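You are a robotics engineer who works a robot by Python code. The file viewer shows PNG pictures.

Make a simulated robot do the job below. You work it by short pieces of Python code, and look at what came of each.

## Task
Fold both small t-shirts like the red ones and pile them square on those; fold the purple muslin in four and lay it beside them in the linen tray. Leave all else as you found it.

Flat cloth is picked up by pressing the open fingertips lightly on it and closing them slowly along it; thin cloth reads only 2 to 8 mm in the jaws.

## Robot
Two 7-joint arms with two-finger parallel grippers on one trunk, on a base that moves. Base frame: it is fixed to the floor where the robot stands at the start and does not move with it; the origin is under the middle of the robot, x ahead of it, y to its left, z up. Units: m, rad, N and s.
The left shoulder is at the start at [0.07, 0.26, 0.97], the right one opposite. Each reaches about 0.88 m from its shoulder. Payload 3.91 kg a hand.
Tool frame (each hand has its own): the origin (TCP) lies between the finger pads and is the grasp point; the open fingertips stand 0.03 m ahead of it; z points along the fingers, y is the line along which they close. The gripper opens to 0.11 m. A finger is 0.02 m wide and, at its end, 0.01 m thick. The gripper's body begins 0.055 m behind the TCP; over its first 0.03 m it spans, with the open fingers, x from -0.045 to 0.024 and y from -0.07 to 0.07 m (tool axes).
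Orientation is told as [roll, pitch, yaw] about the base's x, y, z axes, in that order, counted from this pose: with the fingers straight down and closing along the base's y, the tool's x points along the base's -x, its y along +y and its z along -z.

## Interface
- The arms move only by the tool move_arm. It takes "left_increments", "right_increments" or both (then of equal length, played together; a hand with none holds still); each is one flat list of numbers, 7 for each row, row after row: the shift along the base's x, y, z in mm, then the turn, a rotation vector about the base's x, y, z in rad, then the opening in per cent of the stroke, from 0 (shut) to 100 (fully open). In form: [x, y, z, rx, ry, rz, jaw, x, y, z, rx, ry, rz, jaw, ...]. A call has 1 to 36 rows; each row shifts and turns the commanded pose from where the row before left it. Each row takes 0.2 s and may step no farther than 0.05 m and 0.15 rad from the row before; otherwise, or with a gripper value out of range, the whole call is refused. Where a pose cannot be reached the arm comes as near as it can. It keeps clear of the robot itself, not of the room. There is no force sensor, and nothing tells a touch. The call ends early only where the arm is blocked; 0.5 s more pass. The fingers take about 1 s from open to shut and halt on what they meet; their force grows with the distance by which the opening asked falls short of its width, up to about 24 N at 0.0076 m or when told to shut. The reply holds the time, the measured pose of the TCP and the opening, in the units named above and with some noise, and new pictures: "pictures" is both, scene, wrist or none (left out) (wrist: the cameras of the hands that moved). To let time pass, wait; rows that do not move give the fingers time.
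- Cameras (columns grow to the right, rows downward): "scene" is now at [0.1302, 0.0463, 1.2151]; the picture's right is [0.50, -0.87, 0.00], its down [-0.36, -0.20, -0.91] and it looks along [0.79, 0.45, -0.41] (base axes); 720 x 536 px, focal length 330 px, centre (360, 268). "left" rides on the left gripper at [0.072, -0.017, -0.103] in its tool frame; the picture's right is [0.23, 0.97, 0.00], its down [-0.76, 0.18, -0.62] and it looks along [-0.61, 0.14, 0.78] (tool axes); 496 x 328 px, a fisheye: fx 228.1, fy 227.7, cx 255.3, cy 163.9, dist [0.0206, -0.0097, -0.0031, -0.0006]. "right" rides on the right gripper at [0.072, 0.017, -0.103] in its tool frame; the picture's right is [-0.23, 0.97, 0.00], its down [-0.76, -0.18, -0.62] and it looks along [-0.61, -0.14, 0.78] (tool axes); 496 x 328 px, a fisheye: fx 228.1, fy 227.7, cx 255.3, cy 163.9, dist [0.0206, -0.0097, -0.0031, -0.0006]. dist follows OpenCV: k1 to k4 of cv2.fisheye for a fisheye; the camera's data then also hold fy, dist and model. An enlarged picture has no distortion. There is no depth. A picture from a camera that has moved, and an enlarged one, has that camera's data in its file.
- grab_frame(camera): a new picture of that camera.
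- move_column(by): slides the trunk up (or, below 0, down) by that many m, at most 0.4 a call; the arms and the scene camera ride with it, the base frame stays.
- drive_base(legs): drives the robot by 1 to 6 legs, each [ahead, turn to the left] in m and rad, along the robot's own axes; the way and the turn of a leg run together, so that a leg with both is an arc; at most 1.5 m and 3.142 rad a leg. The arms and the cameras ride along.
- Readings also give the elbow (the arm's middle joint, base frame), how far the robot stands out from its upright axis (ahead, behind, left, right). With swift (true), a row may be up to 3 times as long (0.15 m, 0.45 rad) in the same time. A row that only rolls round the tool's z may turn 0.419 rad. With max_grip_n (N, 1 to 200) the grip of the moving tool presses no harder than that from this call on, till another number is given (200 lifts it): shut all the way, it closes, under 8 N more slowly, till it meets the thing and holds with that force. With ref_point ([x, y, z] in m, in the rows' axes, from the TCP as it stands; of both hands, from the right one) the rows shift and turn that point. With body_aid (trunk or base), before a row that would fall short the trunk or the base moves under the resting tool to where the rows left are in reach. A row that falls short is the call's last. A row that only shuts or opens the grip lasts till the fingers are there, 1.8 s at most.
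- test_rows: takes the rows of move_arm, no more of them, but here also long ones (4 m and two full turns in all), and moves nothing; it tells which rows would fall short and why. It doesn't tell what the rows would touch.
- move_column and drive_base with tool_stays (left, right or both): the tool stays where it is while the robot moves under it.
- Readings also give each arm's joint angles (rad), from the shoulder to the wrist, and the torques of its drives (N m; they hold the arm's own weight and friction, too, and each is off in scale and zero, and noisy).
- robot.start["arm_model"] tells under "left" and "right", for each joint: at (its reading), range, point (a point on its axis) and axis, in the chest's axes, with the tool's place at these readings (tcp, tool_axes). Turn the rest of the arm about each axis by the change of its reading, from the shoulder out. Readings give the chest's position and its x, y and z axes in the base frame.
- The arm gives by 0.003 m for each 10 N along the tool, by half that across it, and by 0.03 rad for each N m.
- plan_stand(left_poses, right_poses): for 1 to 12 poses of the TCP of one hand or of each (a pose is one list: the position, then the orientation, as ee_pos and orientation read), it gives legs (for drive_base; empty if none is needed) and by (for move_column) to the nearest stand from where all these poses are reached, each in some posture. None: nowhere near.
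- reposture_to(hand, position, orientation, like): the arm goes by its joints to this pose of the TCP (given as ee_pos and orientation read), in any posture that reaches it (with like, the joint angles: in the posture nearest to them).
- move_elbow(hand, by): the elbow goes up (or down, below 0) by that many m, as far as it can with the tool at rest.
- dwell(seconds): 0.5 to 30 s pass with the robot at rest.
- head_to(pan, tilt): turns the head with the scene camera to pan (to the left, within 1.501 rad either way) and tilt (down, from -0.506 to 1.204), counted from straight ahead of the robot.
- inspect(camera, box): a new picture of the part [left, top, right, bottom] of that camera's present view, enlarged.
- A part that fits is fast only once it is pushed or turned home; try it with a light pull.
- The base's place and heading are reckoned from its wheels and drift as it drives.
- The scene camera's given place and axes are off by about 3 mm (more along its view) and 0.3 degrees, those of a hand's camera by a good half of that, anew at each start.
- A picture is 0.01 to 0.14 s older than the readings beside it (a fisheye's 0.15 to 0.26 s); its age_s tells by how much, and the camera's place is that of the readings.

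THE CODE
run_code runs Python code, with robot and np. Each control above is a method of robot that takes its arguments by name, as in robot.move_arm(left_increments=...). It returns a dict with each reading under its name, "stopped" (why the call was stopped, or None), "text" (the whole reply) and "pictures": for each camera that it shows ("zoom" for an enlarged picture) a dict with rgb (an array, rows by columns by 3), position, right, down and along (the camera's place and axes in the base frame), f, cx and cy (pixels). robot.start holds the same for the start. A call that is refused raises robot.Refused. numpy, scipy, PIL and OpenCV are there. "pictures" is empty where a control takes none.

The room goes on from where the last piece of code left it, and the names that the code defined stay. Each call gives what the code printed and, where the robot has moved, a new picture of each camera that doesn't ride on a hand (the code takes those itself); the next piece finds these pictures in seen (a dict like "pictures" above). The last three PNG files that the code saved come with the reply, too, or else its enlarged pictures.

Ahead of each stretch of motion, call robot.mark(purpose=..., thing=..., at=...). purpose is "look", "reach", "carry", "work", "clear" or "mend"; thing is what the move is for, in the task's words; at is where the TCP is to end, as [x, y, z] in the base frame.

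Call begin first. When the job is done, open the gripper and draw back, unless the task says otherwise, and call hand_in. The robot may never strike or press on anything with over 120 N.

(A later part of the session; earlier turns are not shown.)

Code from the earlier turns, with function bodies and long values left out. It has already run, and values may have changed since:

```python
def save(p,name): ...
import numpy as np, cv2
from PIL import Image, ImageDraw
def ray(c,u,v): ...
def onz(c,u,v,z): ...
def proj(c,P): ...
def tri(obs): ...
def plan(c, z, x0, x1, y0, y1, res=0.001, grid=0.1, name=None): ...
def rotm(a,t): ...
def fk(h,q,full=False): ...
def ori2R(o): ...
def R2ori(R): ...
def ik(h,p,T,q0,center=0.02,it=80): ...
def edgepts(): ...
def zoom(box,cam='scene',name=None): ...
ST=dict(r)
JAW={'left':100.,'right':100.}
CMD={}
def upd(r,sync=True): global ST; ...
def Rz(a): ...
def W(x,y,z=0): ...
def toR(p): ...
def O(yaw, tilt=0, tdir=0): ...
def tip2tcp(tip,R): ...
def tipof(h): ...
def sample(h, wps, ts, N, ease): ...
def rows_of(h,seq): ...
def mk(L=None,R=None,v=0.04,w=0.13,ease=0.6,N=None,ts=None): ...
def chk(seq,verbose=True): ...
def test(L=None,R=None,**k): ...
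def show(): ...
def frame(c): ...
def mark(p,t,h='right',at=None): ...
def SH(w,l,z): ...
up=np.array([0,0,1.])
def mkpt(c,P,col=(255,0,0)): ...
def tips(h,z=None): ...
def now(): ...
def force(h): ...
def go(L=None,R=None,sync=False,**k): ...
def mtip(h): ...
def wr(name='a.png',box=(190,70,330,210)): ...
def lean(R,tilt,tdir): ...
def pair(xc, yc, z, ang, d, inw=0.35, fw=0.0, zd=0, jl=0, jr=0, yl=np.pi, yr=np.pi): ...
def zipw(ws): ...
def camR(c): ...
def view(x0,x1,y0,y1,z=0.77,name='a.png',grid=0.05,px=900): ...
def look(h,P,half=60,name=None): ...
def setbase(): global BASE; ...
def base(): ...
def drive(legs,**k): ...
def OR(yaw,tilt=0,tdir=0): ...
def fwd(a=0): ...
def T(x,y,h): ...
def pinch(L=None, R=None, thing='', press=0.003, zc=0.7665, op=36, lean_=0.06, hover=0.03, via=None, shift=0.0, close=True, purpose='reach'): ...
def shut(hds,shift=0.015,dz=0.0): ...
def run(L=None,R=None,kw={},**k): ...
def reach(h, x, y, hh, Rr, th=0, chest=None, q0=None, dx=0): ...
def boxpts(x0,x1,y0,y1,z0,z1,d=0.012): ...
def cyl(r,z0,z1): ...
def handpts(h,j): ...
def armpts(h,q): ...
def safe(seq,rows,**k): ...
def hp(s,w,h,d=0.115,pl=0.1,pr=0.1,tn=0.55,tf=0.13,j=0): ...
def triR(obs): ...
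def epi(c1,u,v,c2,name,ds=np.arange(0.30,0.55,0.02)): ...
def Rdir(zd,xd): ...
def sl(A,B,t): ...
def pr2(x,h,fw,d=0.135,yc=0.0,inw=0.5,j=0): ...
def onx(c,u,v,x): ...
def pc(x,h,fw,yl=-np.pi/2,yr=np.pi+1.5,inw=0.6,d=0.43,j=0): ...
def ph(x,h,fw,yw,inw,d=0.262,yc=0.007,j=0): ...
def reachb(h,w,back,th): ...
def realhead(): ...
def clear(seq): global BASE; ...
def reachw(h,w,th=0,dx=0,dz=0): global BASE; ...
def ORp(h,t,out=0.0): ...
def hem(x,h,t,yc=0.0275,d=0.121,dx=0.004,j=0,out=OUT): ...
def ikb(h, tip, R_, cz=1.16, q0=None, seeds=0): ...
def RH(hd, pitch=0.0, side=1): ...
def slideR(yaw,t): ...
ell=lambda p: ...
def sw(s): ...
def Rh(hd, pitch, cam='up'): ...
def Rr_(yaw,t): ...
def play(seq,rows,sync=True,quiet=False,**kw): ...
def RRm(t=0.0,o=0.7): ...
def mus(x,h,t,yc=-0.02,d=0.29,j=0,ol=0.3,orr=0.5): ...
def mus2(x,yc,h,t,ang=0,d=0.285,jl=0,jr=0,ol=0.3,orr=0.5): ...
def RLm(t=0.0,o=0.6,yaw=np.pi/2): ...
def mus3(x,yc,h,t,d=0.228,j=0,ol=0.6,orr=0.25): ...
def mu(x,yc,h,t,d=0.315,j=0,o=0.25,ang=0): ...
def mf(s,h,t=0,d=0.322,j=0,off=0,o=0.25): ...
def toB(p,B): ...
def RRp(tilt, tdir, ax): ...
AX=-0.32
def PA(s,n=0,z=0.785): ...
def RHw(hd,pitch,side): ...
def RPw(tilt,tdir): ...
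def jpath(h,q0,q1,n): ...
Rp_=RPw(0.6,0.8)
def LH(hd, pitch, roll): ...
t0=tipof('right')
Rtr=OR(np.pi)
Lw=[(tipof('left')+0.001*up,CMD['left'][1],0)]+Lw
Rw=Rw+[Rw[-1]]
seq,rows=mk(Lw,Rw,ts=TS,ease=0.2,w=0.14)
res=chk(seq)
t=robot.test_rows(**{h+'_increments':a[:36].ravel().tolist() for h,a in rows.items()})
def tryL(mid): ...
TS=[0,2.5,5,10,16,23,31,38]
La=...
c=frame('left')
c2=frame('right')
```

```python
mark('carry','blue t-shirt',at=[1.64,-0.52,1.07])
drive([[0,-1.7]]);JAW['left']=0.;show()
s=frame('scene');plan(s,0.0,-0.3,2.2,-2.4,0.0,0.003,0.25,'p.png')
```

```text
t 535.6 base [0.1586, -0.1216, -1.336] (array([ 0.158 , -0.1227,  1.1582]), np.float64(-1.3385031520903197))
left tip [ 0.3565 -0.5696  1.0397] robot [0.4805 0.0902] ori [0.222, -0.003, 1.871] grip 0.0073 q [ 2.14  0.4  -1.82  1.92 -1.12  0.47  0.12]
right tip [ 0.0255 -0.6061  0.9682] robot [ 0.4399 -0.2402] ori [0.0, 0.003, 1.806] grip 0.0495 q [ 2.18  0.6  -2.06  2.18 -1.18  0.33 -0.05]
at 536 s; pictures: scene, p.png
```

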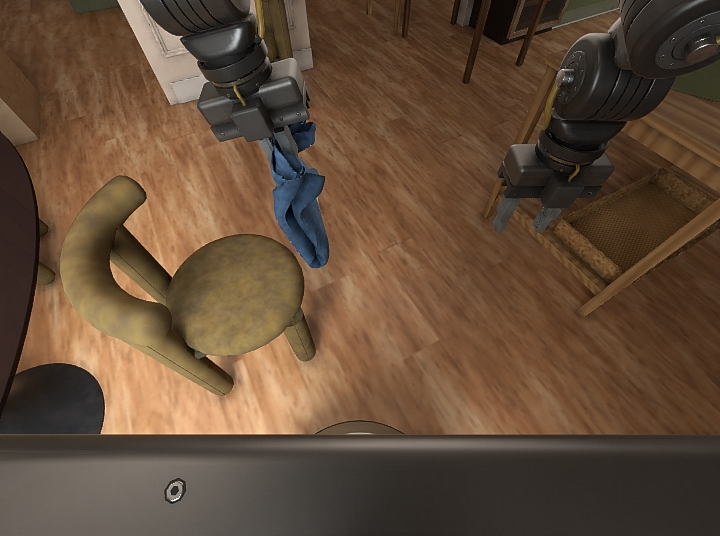

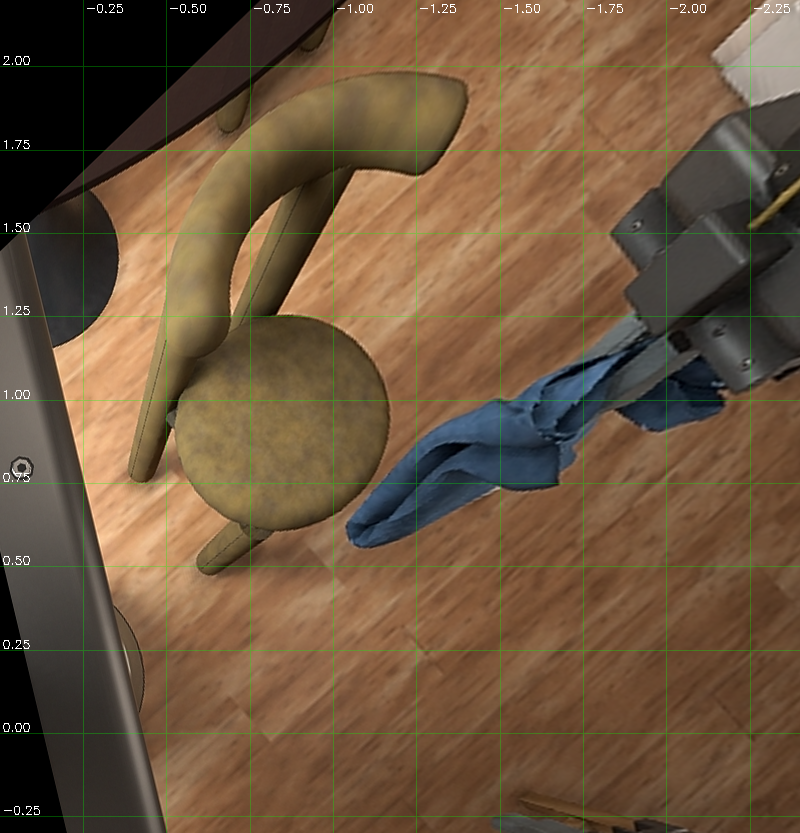

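```python
for nm,uv in dict(leg1=(584,314),leg2=(487,218),wall1=(172,104),wall2=(313,68),box=(30,145),l3=(467,83),cl1=(226,392),cl2=(306,358),e1=(46,282)).items(): print(nm,onz(s,*uv,0).round(2))
print(toR(ST['left_elbow']),toR(ST['right_elbow']),ST['stands out'])
Zs=zoom((480,0,720,330),'scene','s.png')
c2=frame('right');Image.fromarray(c2['rgb']).resize((992,656),Image.LANCZOS).save('r.png')
L1=onz(s,584,314,0);L2=onz(s,487,218,0)
for z in(0.5,0.7,0.8,0.9,1.0): print(z,proj(s,L1+z*up).round(),proj(s,L2+z*up).round())
```

```text
leg1 [-0.65 -1.08  0.  ]
leg2 [-0.21 -1.56  0.  ]
wall1 [ 2.03 -2.14  0.  ]
wall2 [ 1.2  -2.86  0.  ]
box [ 2.67 -1.52  0.  ]
l3 [-0.02 -2.92  0.  ]
cl1 [ 0.77 -0.4   0.  ]
cl2 [ 0.5 -0.6  0. ]
e1 [ 1.82 -0.67  0.  ]
[0.3795 0.3823 1.3455] [ 0.3459 -0.4516  1.3362] [0.577, 0.284, 0.447, 0.528]
0.5 [673. 248.] [526. 137.]
0.7 [732. 204.] [549.  89.]
0.8 [771. 175.] [564.  60.]
0.9 [818. 140.] [580.  25.]
1.0 [879.  95.] [600. -15.]
at 536 s; pictures: s.png, r.png
```

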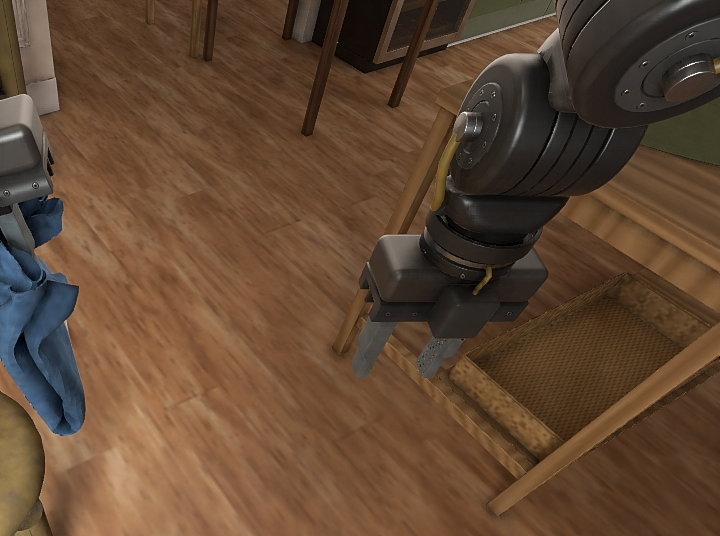

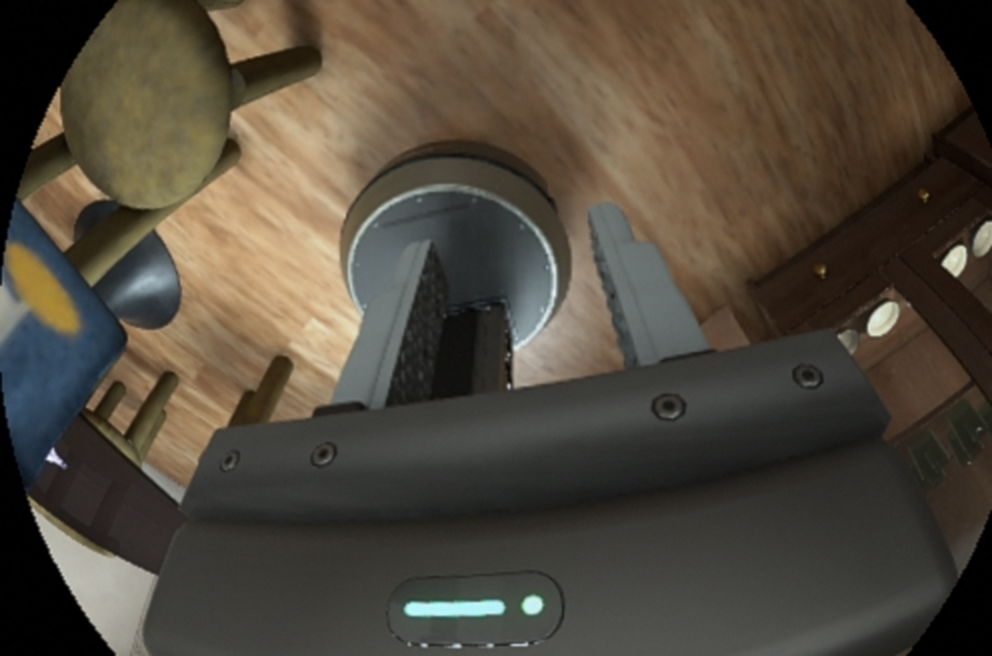

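```python
def sim(legs,x,y,a,k=1.02):
    P=[]
    for d,t in legs:
        for i in range(40):
            a+=k*t/80;x+=d/40*np.cos(a);y+=d/40*np.sin(a);a+=k*t/80;P.append((x,y,a))
    return np.array(P)
legs=[[0.3,-0.5],[0.29,0.25],[1.44,2.24]]
P=sim(legs,0.158,-0.122,-1.337);print(P[[39,79,119]].round(2))
for nm,o in dict(l1=(0.505,-0.605),l2=(0.72,-0.92),l3=(1.0,-0.68),seat=(0.69,-0.66),t=(-0.21,-1.56)).items(): print(nm,np.linalg.norm(P[:,:2]-o,axis=1).min().round(3))
drive(legs);JAW['left']=0.;show()
```

```text
[[ 0.15 -0.42 -1.85]
 [ 0.11 -0.7  -1.59]
 [ 1.14 -1.2   0.69]]
l1 0.386
l2 0.428
l3 0.542
seat 0.577
t 0.638
t 546.4 base [1.1026, -1.1717, 0.744] (array([ 1.1043, -1.1681,  1.1581]), np.float64(0.7441647363304722))
left tip [ 1.3965 -0.7772  1.039 ] robot [0.4797 0.0896] ori [0.225, -0.002, -2.326] grip 0.0073 q [ 2.14  0.4  -1.81  1.92 -1.12  0.47  0.12]
right tip [ 1.5916 -1.047   0.9684] robot [ 0.4405 -0.241 ] ori [0.002, 0.002, -2.395] grip 0.0495 q [ 2.18  0.6  -2.06  2.18 -1.18  0.33 -0.05]
at 547 s; pictures: scene
```

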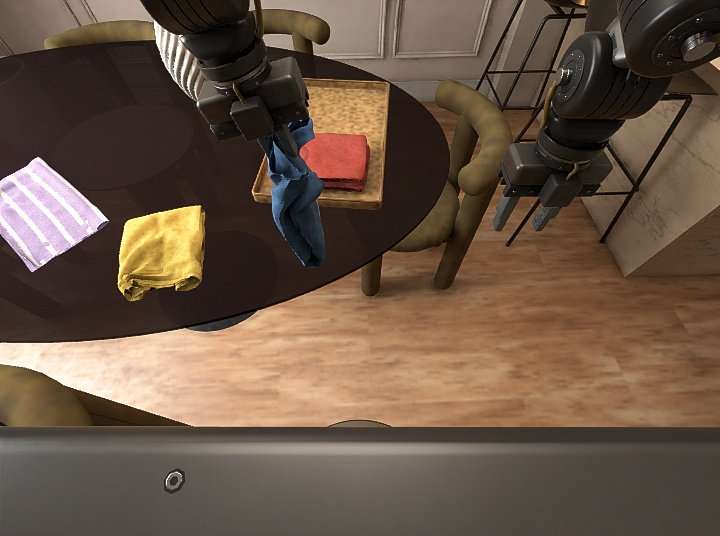

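```python
Zm=view(0.45,1.3,-0.35,0.4,0.805,'v.png')
s=frame('scene');cs=camR(s)
for nm,uv,z in(('leg1',(371,293),0),('leg2',(444,287),0),('edge',(300,293),0.757),('edge',(360,266),0.757),('edge',(200,324),0.757),('edge',(100,339),0.757),('back',(478,185),0.75),('isl',(627,276),0)): print(nm,onz(cs,*uv,z).round(3))
Zp=zoom((280,115,390,215),'scene','s.png')
```

```text
leg1 [ 0.854 -0.052  0.   ]
leg2 [ 0.886 -0.397  0.   ]
edge [0.443 0.123 0.757]
edge [ 0.51  -0.001  0.757]
edge [0.375 0.311 0.757]
edge [0.344 0.492 0.757]
back [ 0.767 -0.309  0.75 ]
isl [ 0.947 -1.287  0.   ]
at 547 s; pictures: v.png, s.png
```

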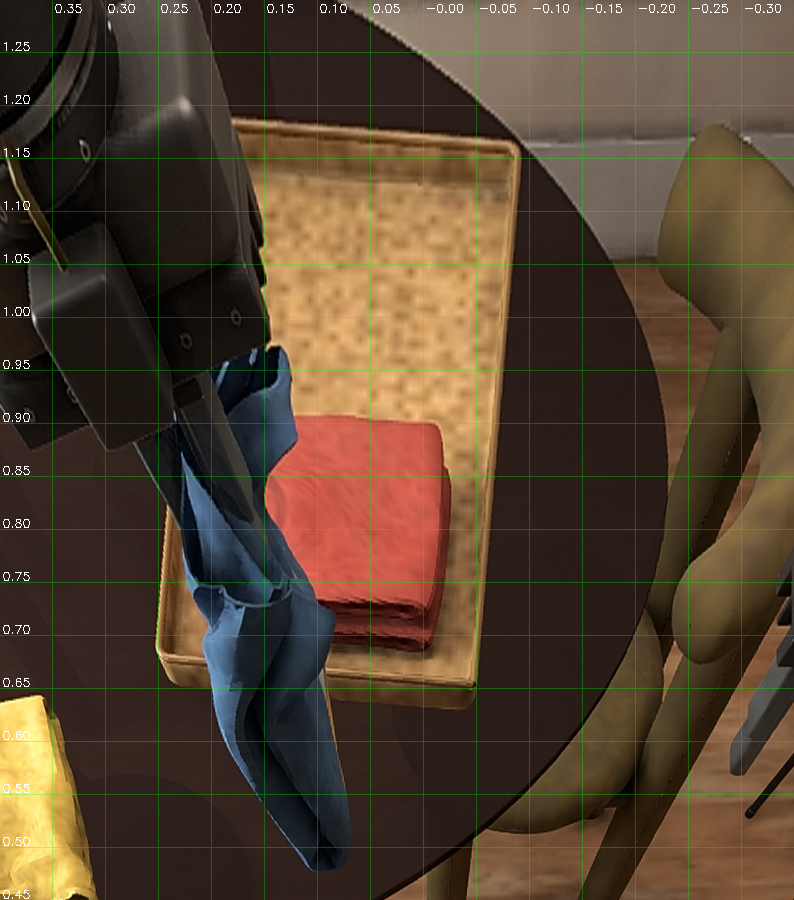

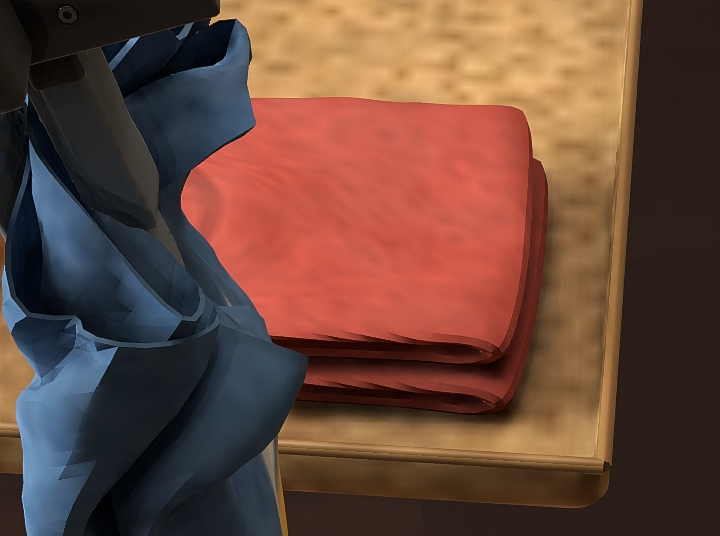

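```python
drive([[0.31,0]]);JAW['left']=0.;show()
Zm=view(0.3,0.75,-0.12,0.32,0.813,'v.png',grid=0.02)
c=frame('left');c2=frame('right');Image.fromarray(np.hstack([c['rgb'],c2['rgb']])).resize((1488,492),Image.LANCZOS).save('w.png')
```

```text
t 549.8 base [1.3297, -0.9663, 0.731] (array([ 1.3313, -0.9622,  1.1588]), np.float64(0.7341084832597398))
left tip [ 1.6265 -0.5737  1.039 ] robot [0.4793 0.0907] ori [0.226, -0.004, -2.336] grip 0.0073 q [ 2.14  0.4  -1.82  1.92 -1.12  0.47  0.12]
right tip [ 1.82   -0.8463  0.9679] robot [ 0.4404 -0.2413] ori [0.002, 0.002, -2.407] grip 0.0495 q [ 2.18  0.6  -2.06  2.18 -1.18  0.33 -0.04]
at 551 s; pictures: scene, v.png, w.png
```

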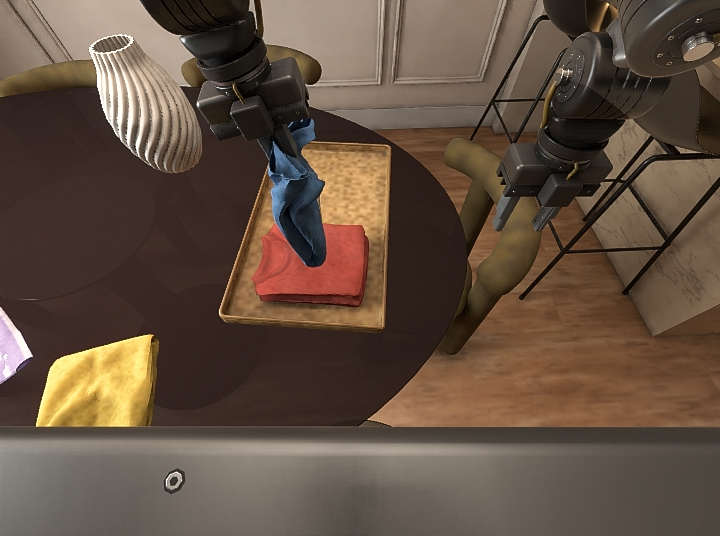

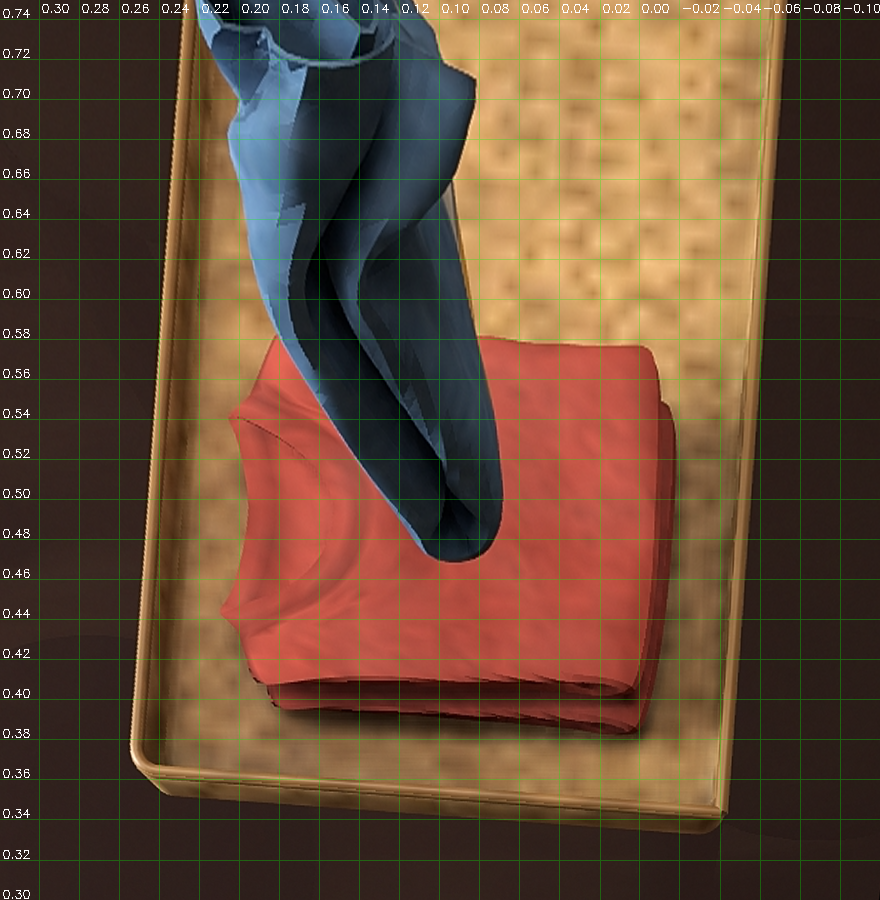

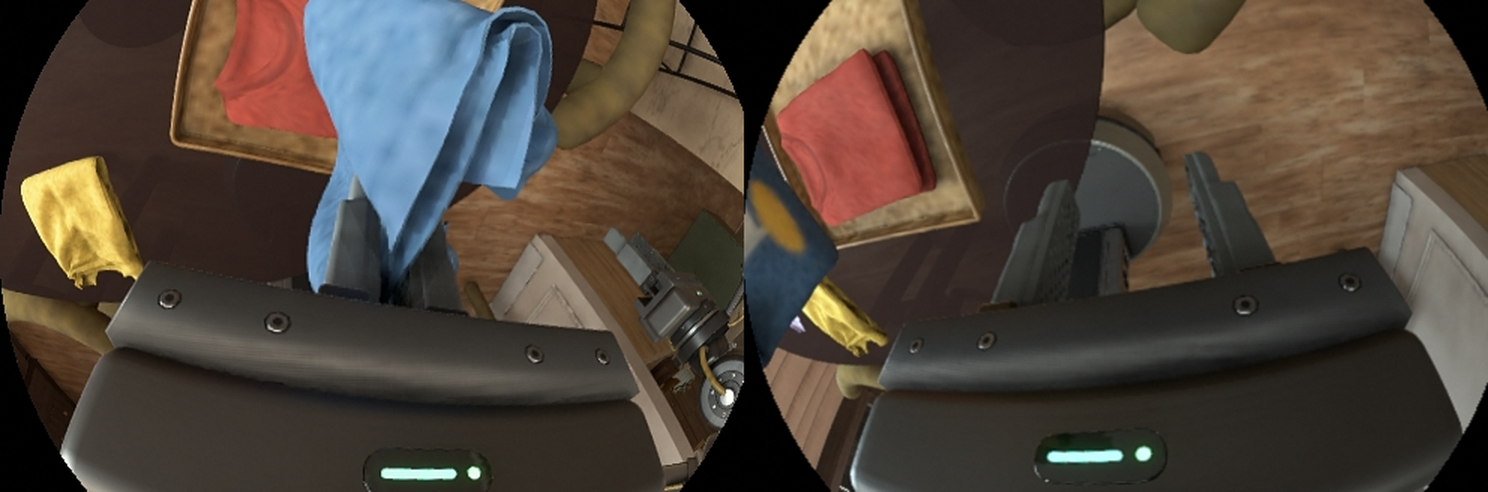

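```python
Zs=zoom((245,200,385,315),'scene','s.png')
zr=zoom((0,20,170,190),'right');Image.fromarray(zr['rgb']).resize((992,992),Image.LANCZOS).save('rz.png')
zl=zoom((110,0,250,110),'left');Image.fromarray(zl['rgb']).resize((800,800),Image.LANCZOS).save('lz.png')
```

```text
at 551 s; pictures: s.png, rz.png, lz.png
```

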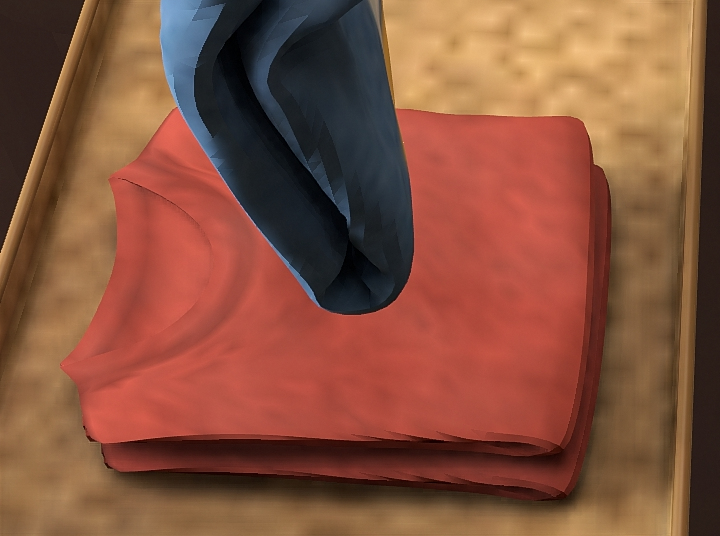

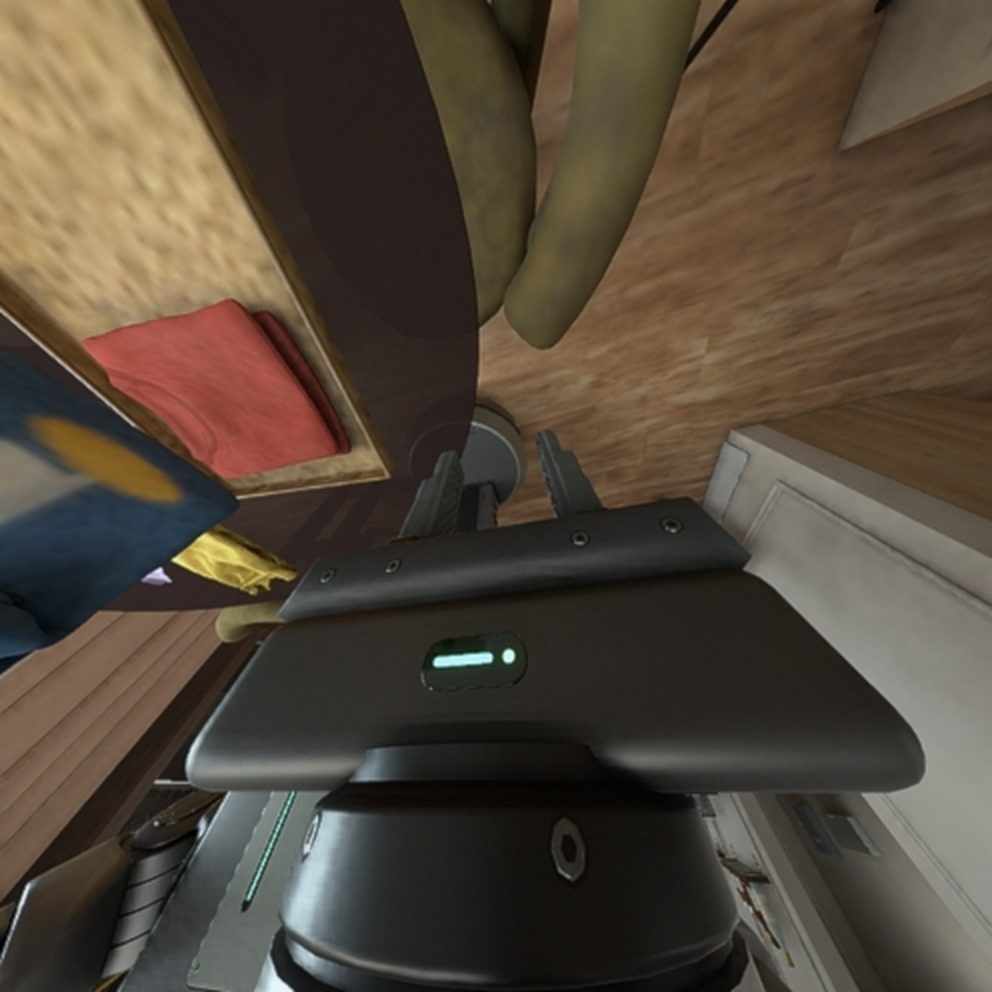

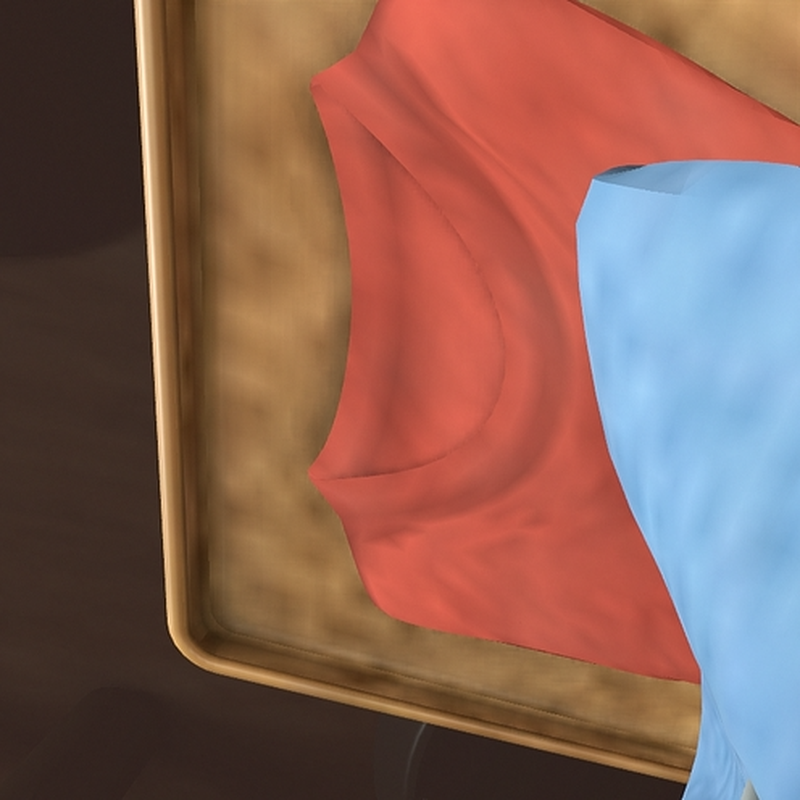

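```python
k=496/800
print('neck far',triR([(Zs,109,180),(zl,311*k,84*k)]))
print('neck near',triR([(Zs,61,365),(zl,309*k,471*k)]))
print('collar low',triR([(Zs,213,262),(zl,505*k,345*k)]))
print('fold far',triR([(Zs,584,119),(zr,232/2,298/2)]))
print('fold near',triR([(Zs,563,450),(zr,338/2,452/2)]))
print('shoulder near',triR([(Zs,95,440),(zl,388*k,617*k),(zr,226/2,477/2)]))
print('blue near corner',triR([(Zs,360,312),(zr,239/2,505/2)]))
o,d=ray(zl,596*k,175*k)
for z in(0.89,0.90,0.91,0.92): p=o+d*(z-o[2])/d[2];print(toR(p).round(3),proj(frame('right'),p).round())
print('tray corner',triR([(frame('scene'),220.5,317),(zl,180*k,655*k)]))
print(toR(mtip('left')))
```

```text
neck far (array([0.5484, 0.2085, 0.8022]), [0.0006, 0.0006])
neck near (array([0.4498, 0.2125, 0.803 ]), [0.0005, 0.0005])
collar low (array([0.5029, 0.1549, 0.8027]), [0.0011, 0.0011])
fold far (array([ 0.5818, -0.0072,  0.8044]), [0.0006, 0.0006])
fold near (array([0.4099, 0.0019, 0.8011]), [0.0008, 0.0008])
shoulder near (array([0.4109, 0.1885, 0.8096]), [0.002, 0.0029, 0.0029])
blue near corner (array([0.4108, 0.0724, 0.9009]), [0.002, 0.002])
[0.552 0.134 0.89 ] [  7. 105.]
[0.552 0.135 0.9  ] [  3. 108.]
[0.551 0.135 0.91 ] [ -0. 112.]
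[0.551 0.135 0.92 ] [ -4. 115.]
tray corner (array([0.3716, 0.2586, 0.7942]), [0.0009, 0.0009])
[0.4793 0.0907 1.039 ]
at 551 s; pictures: none, as the robot has not moved
```

```python
mark('carry','blue t-shirt',at=W(0.495,0.16,0.84))
run(L=[(W(0.492,0.025,0.962),RHw(-1.68,1.1,1),0)],v=0.02,w=0.08);show()
Zs=zoom((260,150,420,315),'scene','s.png')
c=frame('left');c2=frame('right');Image.fromarray(np.hstack([c['rgb'],c2['rgb']])).resize((1488,492),Image.LANCZOS).save('w.png')
zr=zoom((0,40,130,170),'right');Image.fromarray(zr['rgb']).resize((992,992),Image.LANCZOS).save('rz.png')
```

```text
left rows 6 max err 0.0000 0.000 min margin 0.41 at 0 q end [ 1.87  0.4  -1.8   1.86 -0.91  0.31 -0.1 ]
hand gap 0.171 arm gap 0.218 lowest body z 1.006
t 552.5 err mm {'left': [-2.1, -0.9, 0.2]}
left tip [ 1.6777 -0.6149  0.9621] robot [0.4898 0.0258] ori [0.468, 0.0, -2.514] grip 0.0073 q [ 1.88  0.4  -1.8   1.87 -0.9   0.31 -0.09]
right tip [ 1.8177 -0.8465  0.9686] robot [ 0.4385 -0.2399] ori [0.002, 0.002, -2.407] grip 0.0495 q [ 2.18  0.6  -2.06  2.18 -1.18  0.33 -0.04]
at 554 s; pictures: scene, s.png, w.png, rz.png
```

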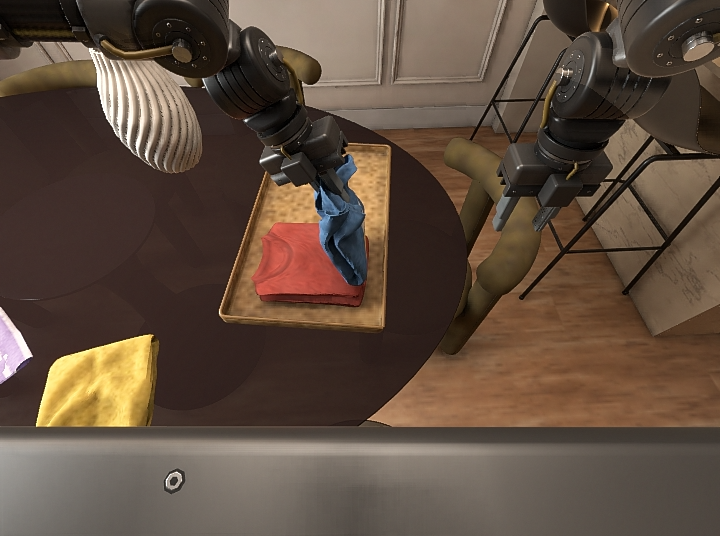

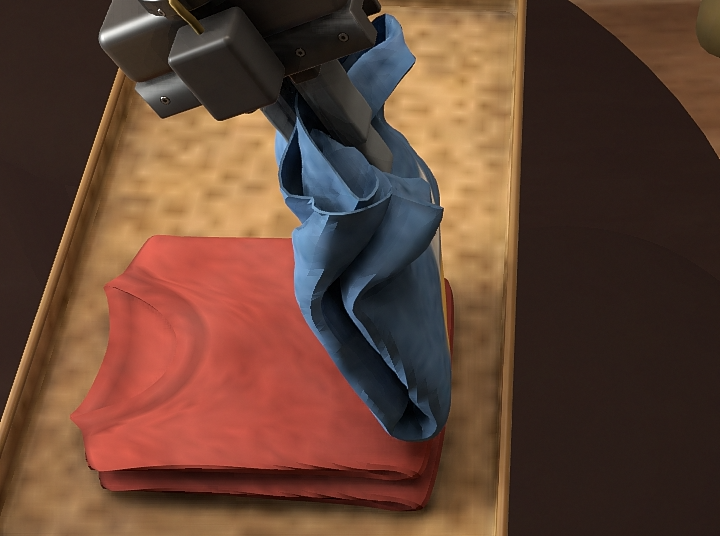

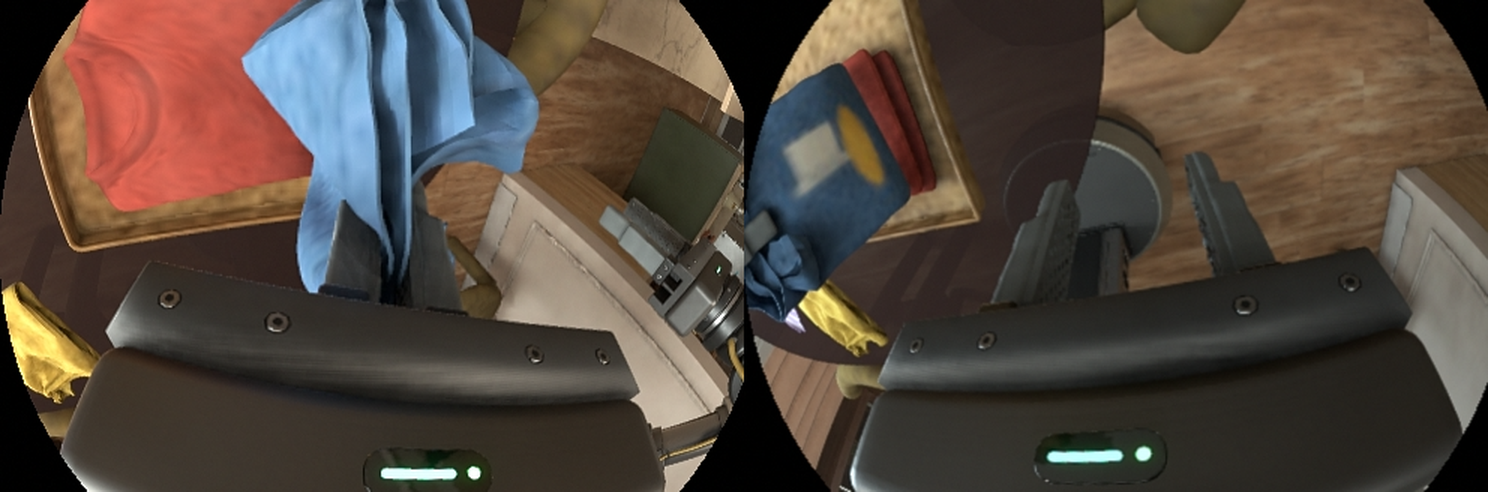

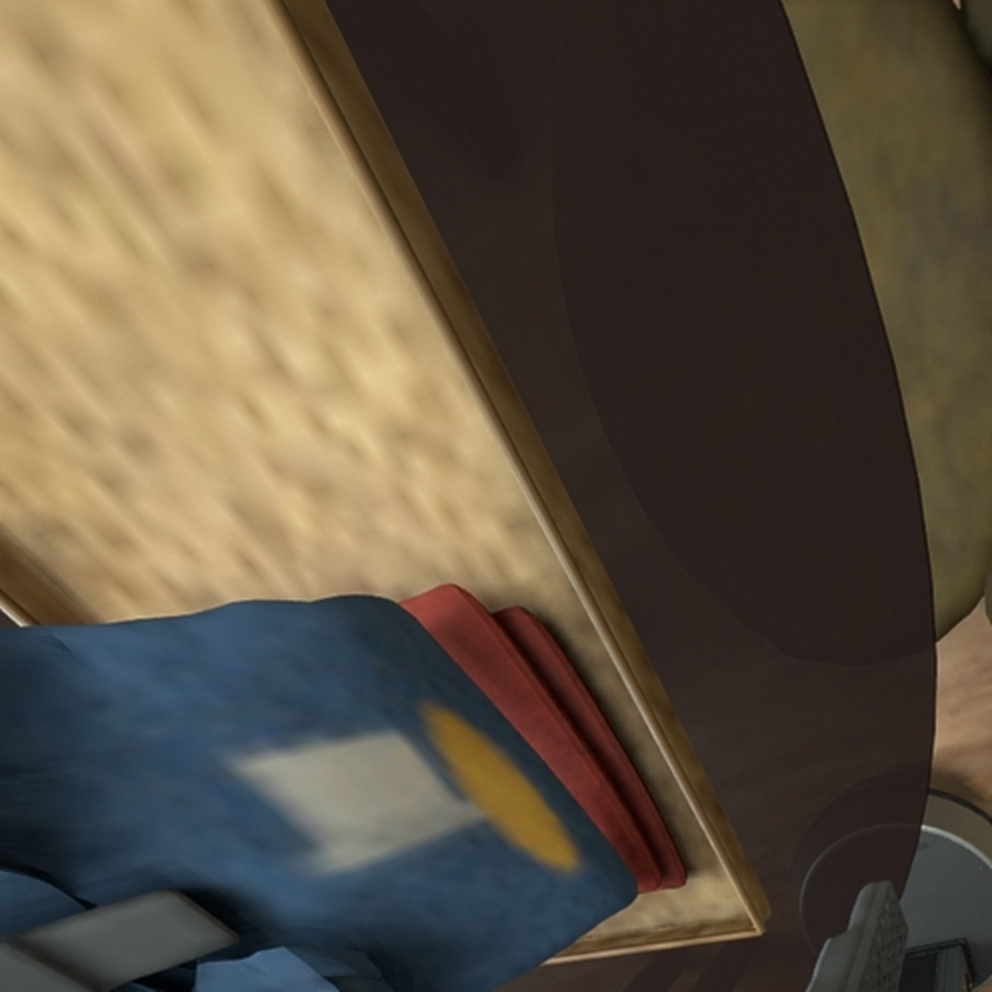

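```python
print('near',triR([(Zs,425,436),(zr,637/2,890/2)]))
for z in(0.82,0.83,0.84): print(z,toR(onz(zr,398/2,600/2,z)).round(3),toR(onz(zr,520/2,735/2,z)).round(3),toR(onz(zr,637/2,888/2,z)).round(3))
c=frame('left')
for z in(0.82,0.83,0.84): print(z,toR(onz(c,243/1.5,60/1.5,z)).round(3))
```

```text
near (array([ 0.4199, -0.0017,  0.8288]), [0.0021, 0.0021])
0.82 [0.579 0.011 0.82 ] [0.516 0.003 0.82 ] [0.417 0.003 0.82 ]
0.83 [0.576 0.002 0.83 ] [ 0.516 -0.006  0.83 ] [ 0.42  -0.006  0.83 ]
0.84 [ 0.574 -0.008  0.84 ] [ 0.516 -0.016  0.84 ] [ 0.424 -0.015  0.84 ]
0.82 [0.521 0.07  0.82 ]
0.83 [0.523 0.071 0.83 ]
0.84 [0.525 0.072 0.84 ]
at 554 s; pictures: none, as the robot has not moved
```

```python
run(L=[(W(0.491,0.011,0.95),RHw(-1.70,1.08,1),0),(W(0.491,0.016,0.932),RHw(-1.70,1.02,1),0),(W(0.490,0.06,0.912),RHw(-1.67,0.85,1),0),(W(0.489,0.10,0.875),RHw(-1.63,0.65,1),0)],v=0.016,w=0.07,ease=0.4);show()
Zs=zoom((230,170,400,315),'scene','s.png')
c=frame('left');c2=frame('right');Image.fromarray(np.hstack([c['rgb'],c2['rgb']])).resize((1488,492),Image.LANCZOS).save('w.png')
Zm=view(0.36,0.66,-0.06,0.26,0.825,'v.png',grid=0.02)
```

```text
left rows 10 max err 0.0000 0.000 min margin 0.56 at 0 q end [ 1.33  0.81 -1.55  1.87 -0.7   0.31 -0.54]
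hand gap 0.162 arm gap 0.212 lowest body z 0.871
t 556.5 err mm {'left': [-1.6, 0.1, -0.8]}
left tip [ 1.6259 -0.5602  0.8743] robot [0.4879 0.1011] ori [0.922, 0.003, -2.468] grip 0.0068 q [ 1.49  0.81 -1.83  1.88 -0.5   0.34 -0.49]
right tip [ 1.8176 -0.8466  0.9687] robot [ 0.4384 -0.24  ] ori [0.002, 0.002, -2.407] grip 0.0495 q [ 2.18  0.6  -2.06  2.18 -1.18  0.33 -0.04]
at 558 s; pictures: scene, s.png, w.png, v.png
```

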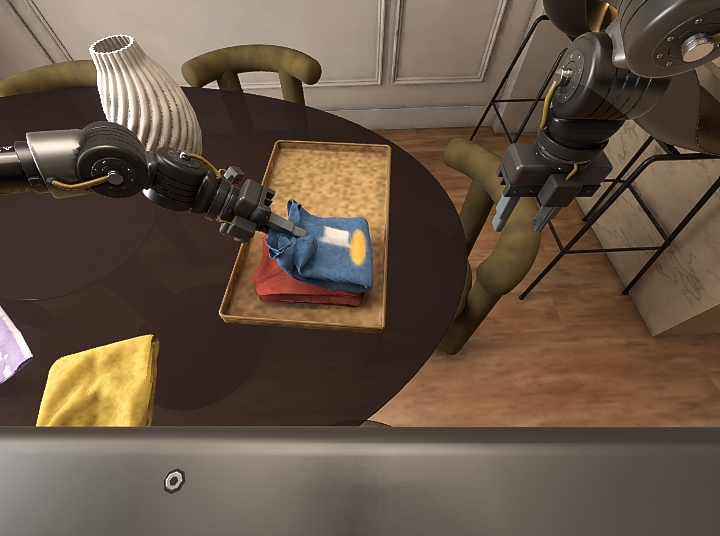

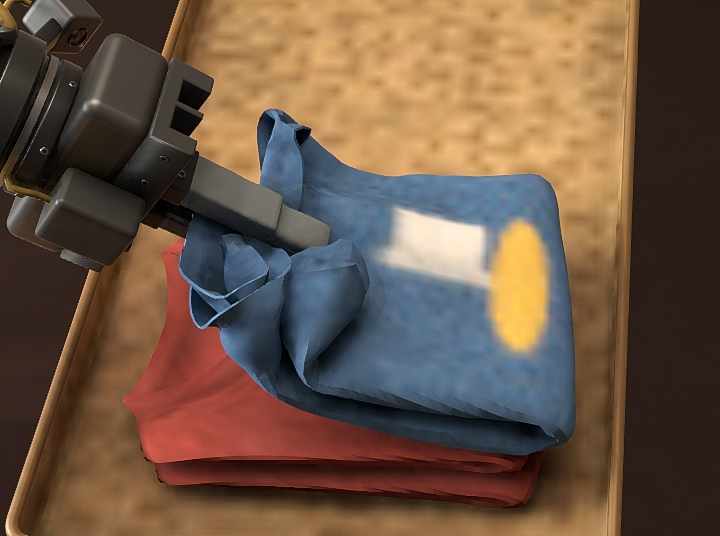

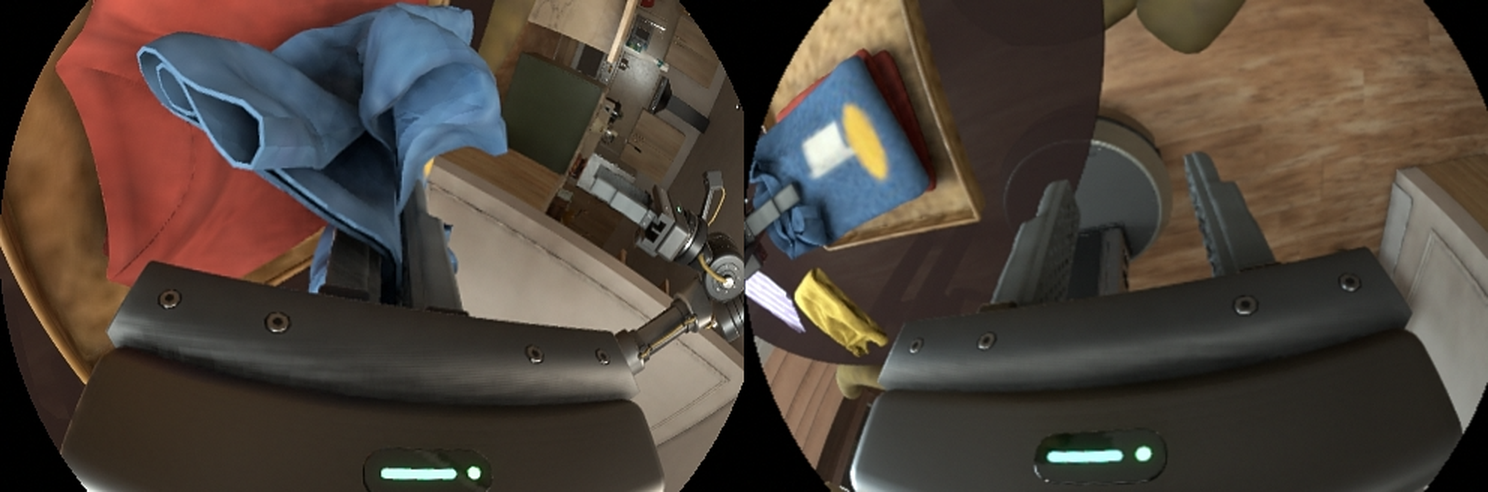

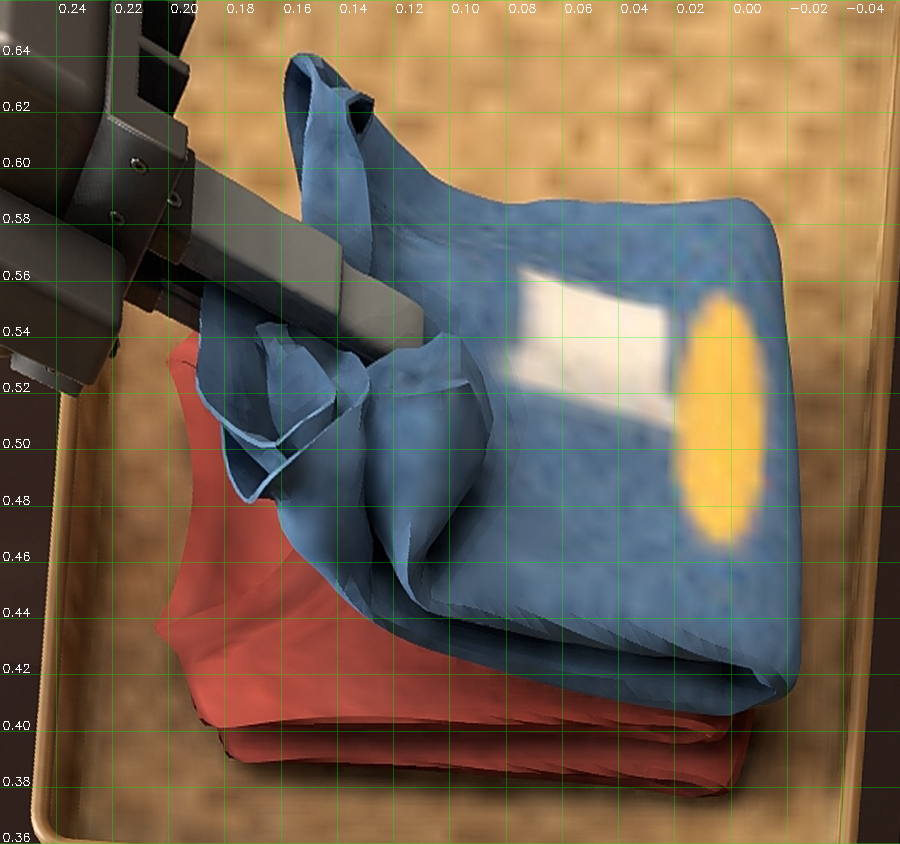

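```python
run(L=[(W(0.488,0.12,0.866),RHw(-1.62,0.56,1),0),(W(0.487,0.134,0.845),RHw(-1.61,0.46,1),0),(W(0.487,0.137,0.829),RHw(-1.61,0.42,1),0)],v=0.012,w=0.06,ease=0.4);show()
Zs=zoom((230,190,400,315),'scene','s.png')
c=frame('left');c2=frame('right');Image.fromarray(np.hstack([c['rgb'],c2['rgb']])).resize((1488,492),Image.LANCZOS).save('w.png')
Zm=view(0.36,0.66,-0.06,0.26,0.83,'v.png',grid=0.02)
```

```text
left rows 6 max err 0.0000 0.000 min margin 0.64 at 0 q end [ 1.1   0.9  -1.52  1.72 -0.5   0.54 -0.75]
hand gap 0.318 arm gap 0.379 lowest body z 0.800
t 559.5 err mm {'left': [-1.7, -3.3, 1.1]}
left tip [ 1.5995 -0.5374  0.8301] robot [0.4837 0.1357] ori [1.152, 0.003, -2.444] grip 0.0068 q [ 1.26  0.9  -1.81  1.74 -0.28  0.55 -0.66]
right tip [ 1.8175 -0.8465  0.9687] robot [ 0.4384 -0.2398] ori [0.002, 0.002, -2.407] grip 0.0495 q [ 2.18  0.6  -2.06  2.18 -1.18  0.33 -0.04]
at 560 s; pictures: scene, s.png, w.png, v.png
```

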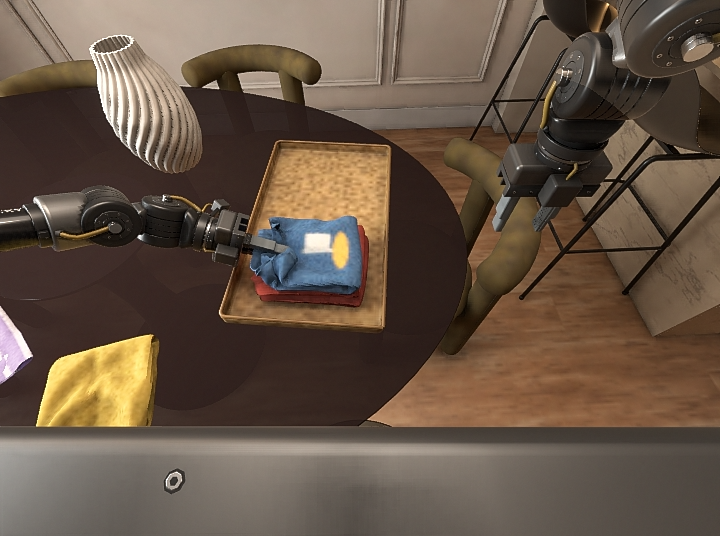

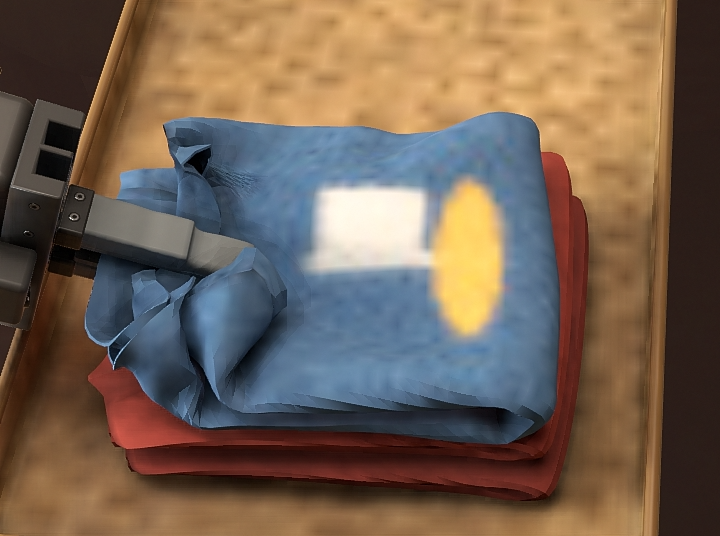

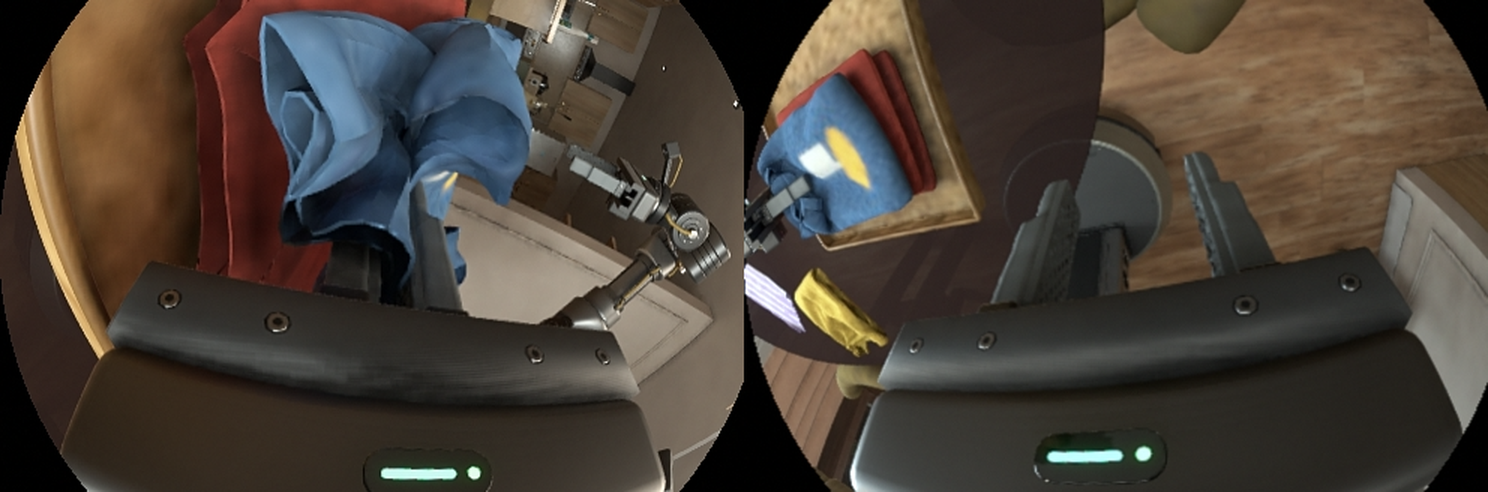

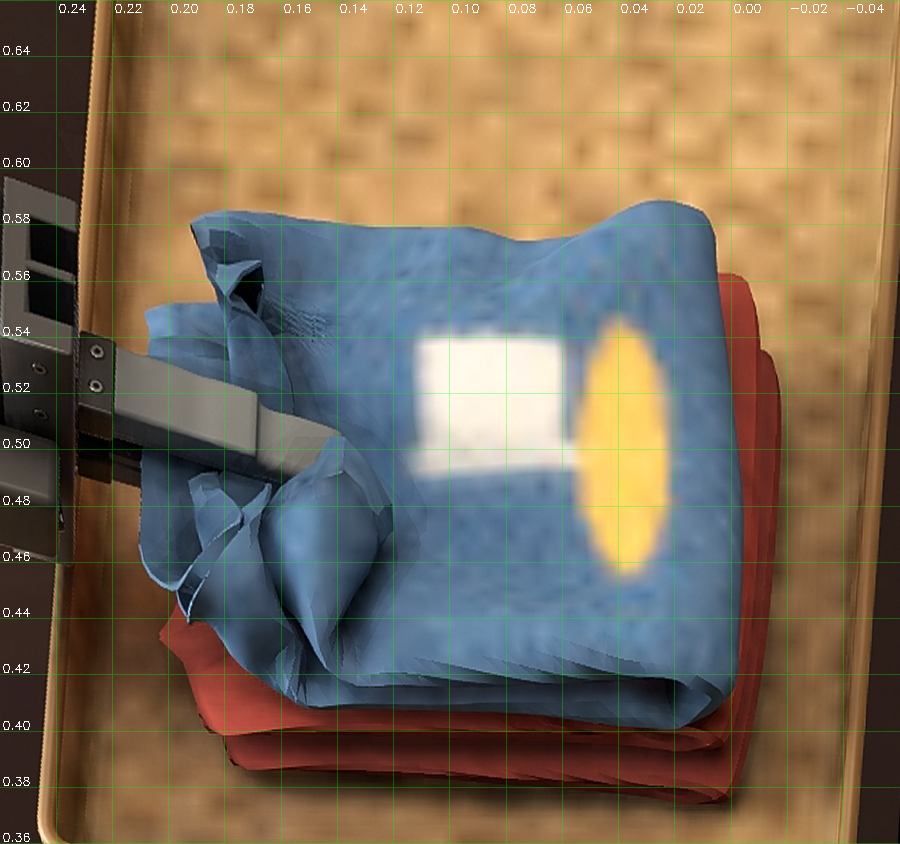

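```python
Rl_=CMD['left'][1];t0=tipof('left');upv=np.cross(Rl_[:,2],Rl_[:,0]);upv*=np.sign(upv[2]);print(upv)
bk=fwd(-1.61+np.pi)
mark('clear','blue t-shirt',at=t0+0.17*bk+0.08*up)
run(L=[(t0+0.011*upv,Rl_,27),(t0+0.011*upv+0.04*bk+0.006*up,Rl_,28),(t0+0.011*upv+0.085*bk+0.012*up,Rl_,29),(t0+0.13*bk+0.05*up,Rl_,30),(t0+0.15*bk+0.09*up,RHw(-1.6,0.6,1),30)],ts=[0,3,6,9,12,14],ease=0.1);show()
Zs=zoom((230,190,400,315),'scene','s.png')
c=frame('left');c2=frame('right');Image.fromarray(np.hstack([c['rgb'],c2['rgb']])).resize((1488,492),Image.LANCZOS).save('w.png')
Zm=view(0.36,0.66,-0.06,0.26,0.83,'v.png',grid=0.02)
```

```text
[ 0.2611 -0.3132  0.9131]
left rows 14 max err 0.0000 0.000 min margin 0.54 at 13 q end [ 1.38  1.14 -1.47  1.7  -0.92  0.72 -0.85]
hand gap 0.346 arm gap 0.390 lowest body z 0.803
t 563.3 err mm {'left': [-0.8, -3.2, -0.6]}
left tip [ 1.5044 -0.422   0.9183] robot [0.4903 0.2851] ori [0.969, 0.003, -2.432] grip 0.0325 q [ 1.68  1.14 -1.93  1.73 -0.64  0.77 -0.74]
right tip [ 1.8175 -0.8467  0.9687] robot [ 0.4383 -0.24  ] ori [0.002, 0.002, -2.407] grip 0.0495 q [ 2.18  0.6  -2.06  2.18 -1.19  0.33 -0.05]
at 563 s; pictures: scene, s.png, w.png, v.png
```

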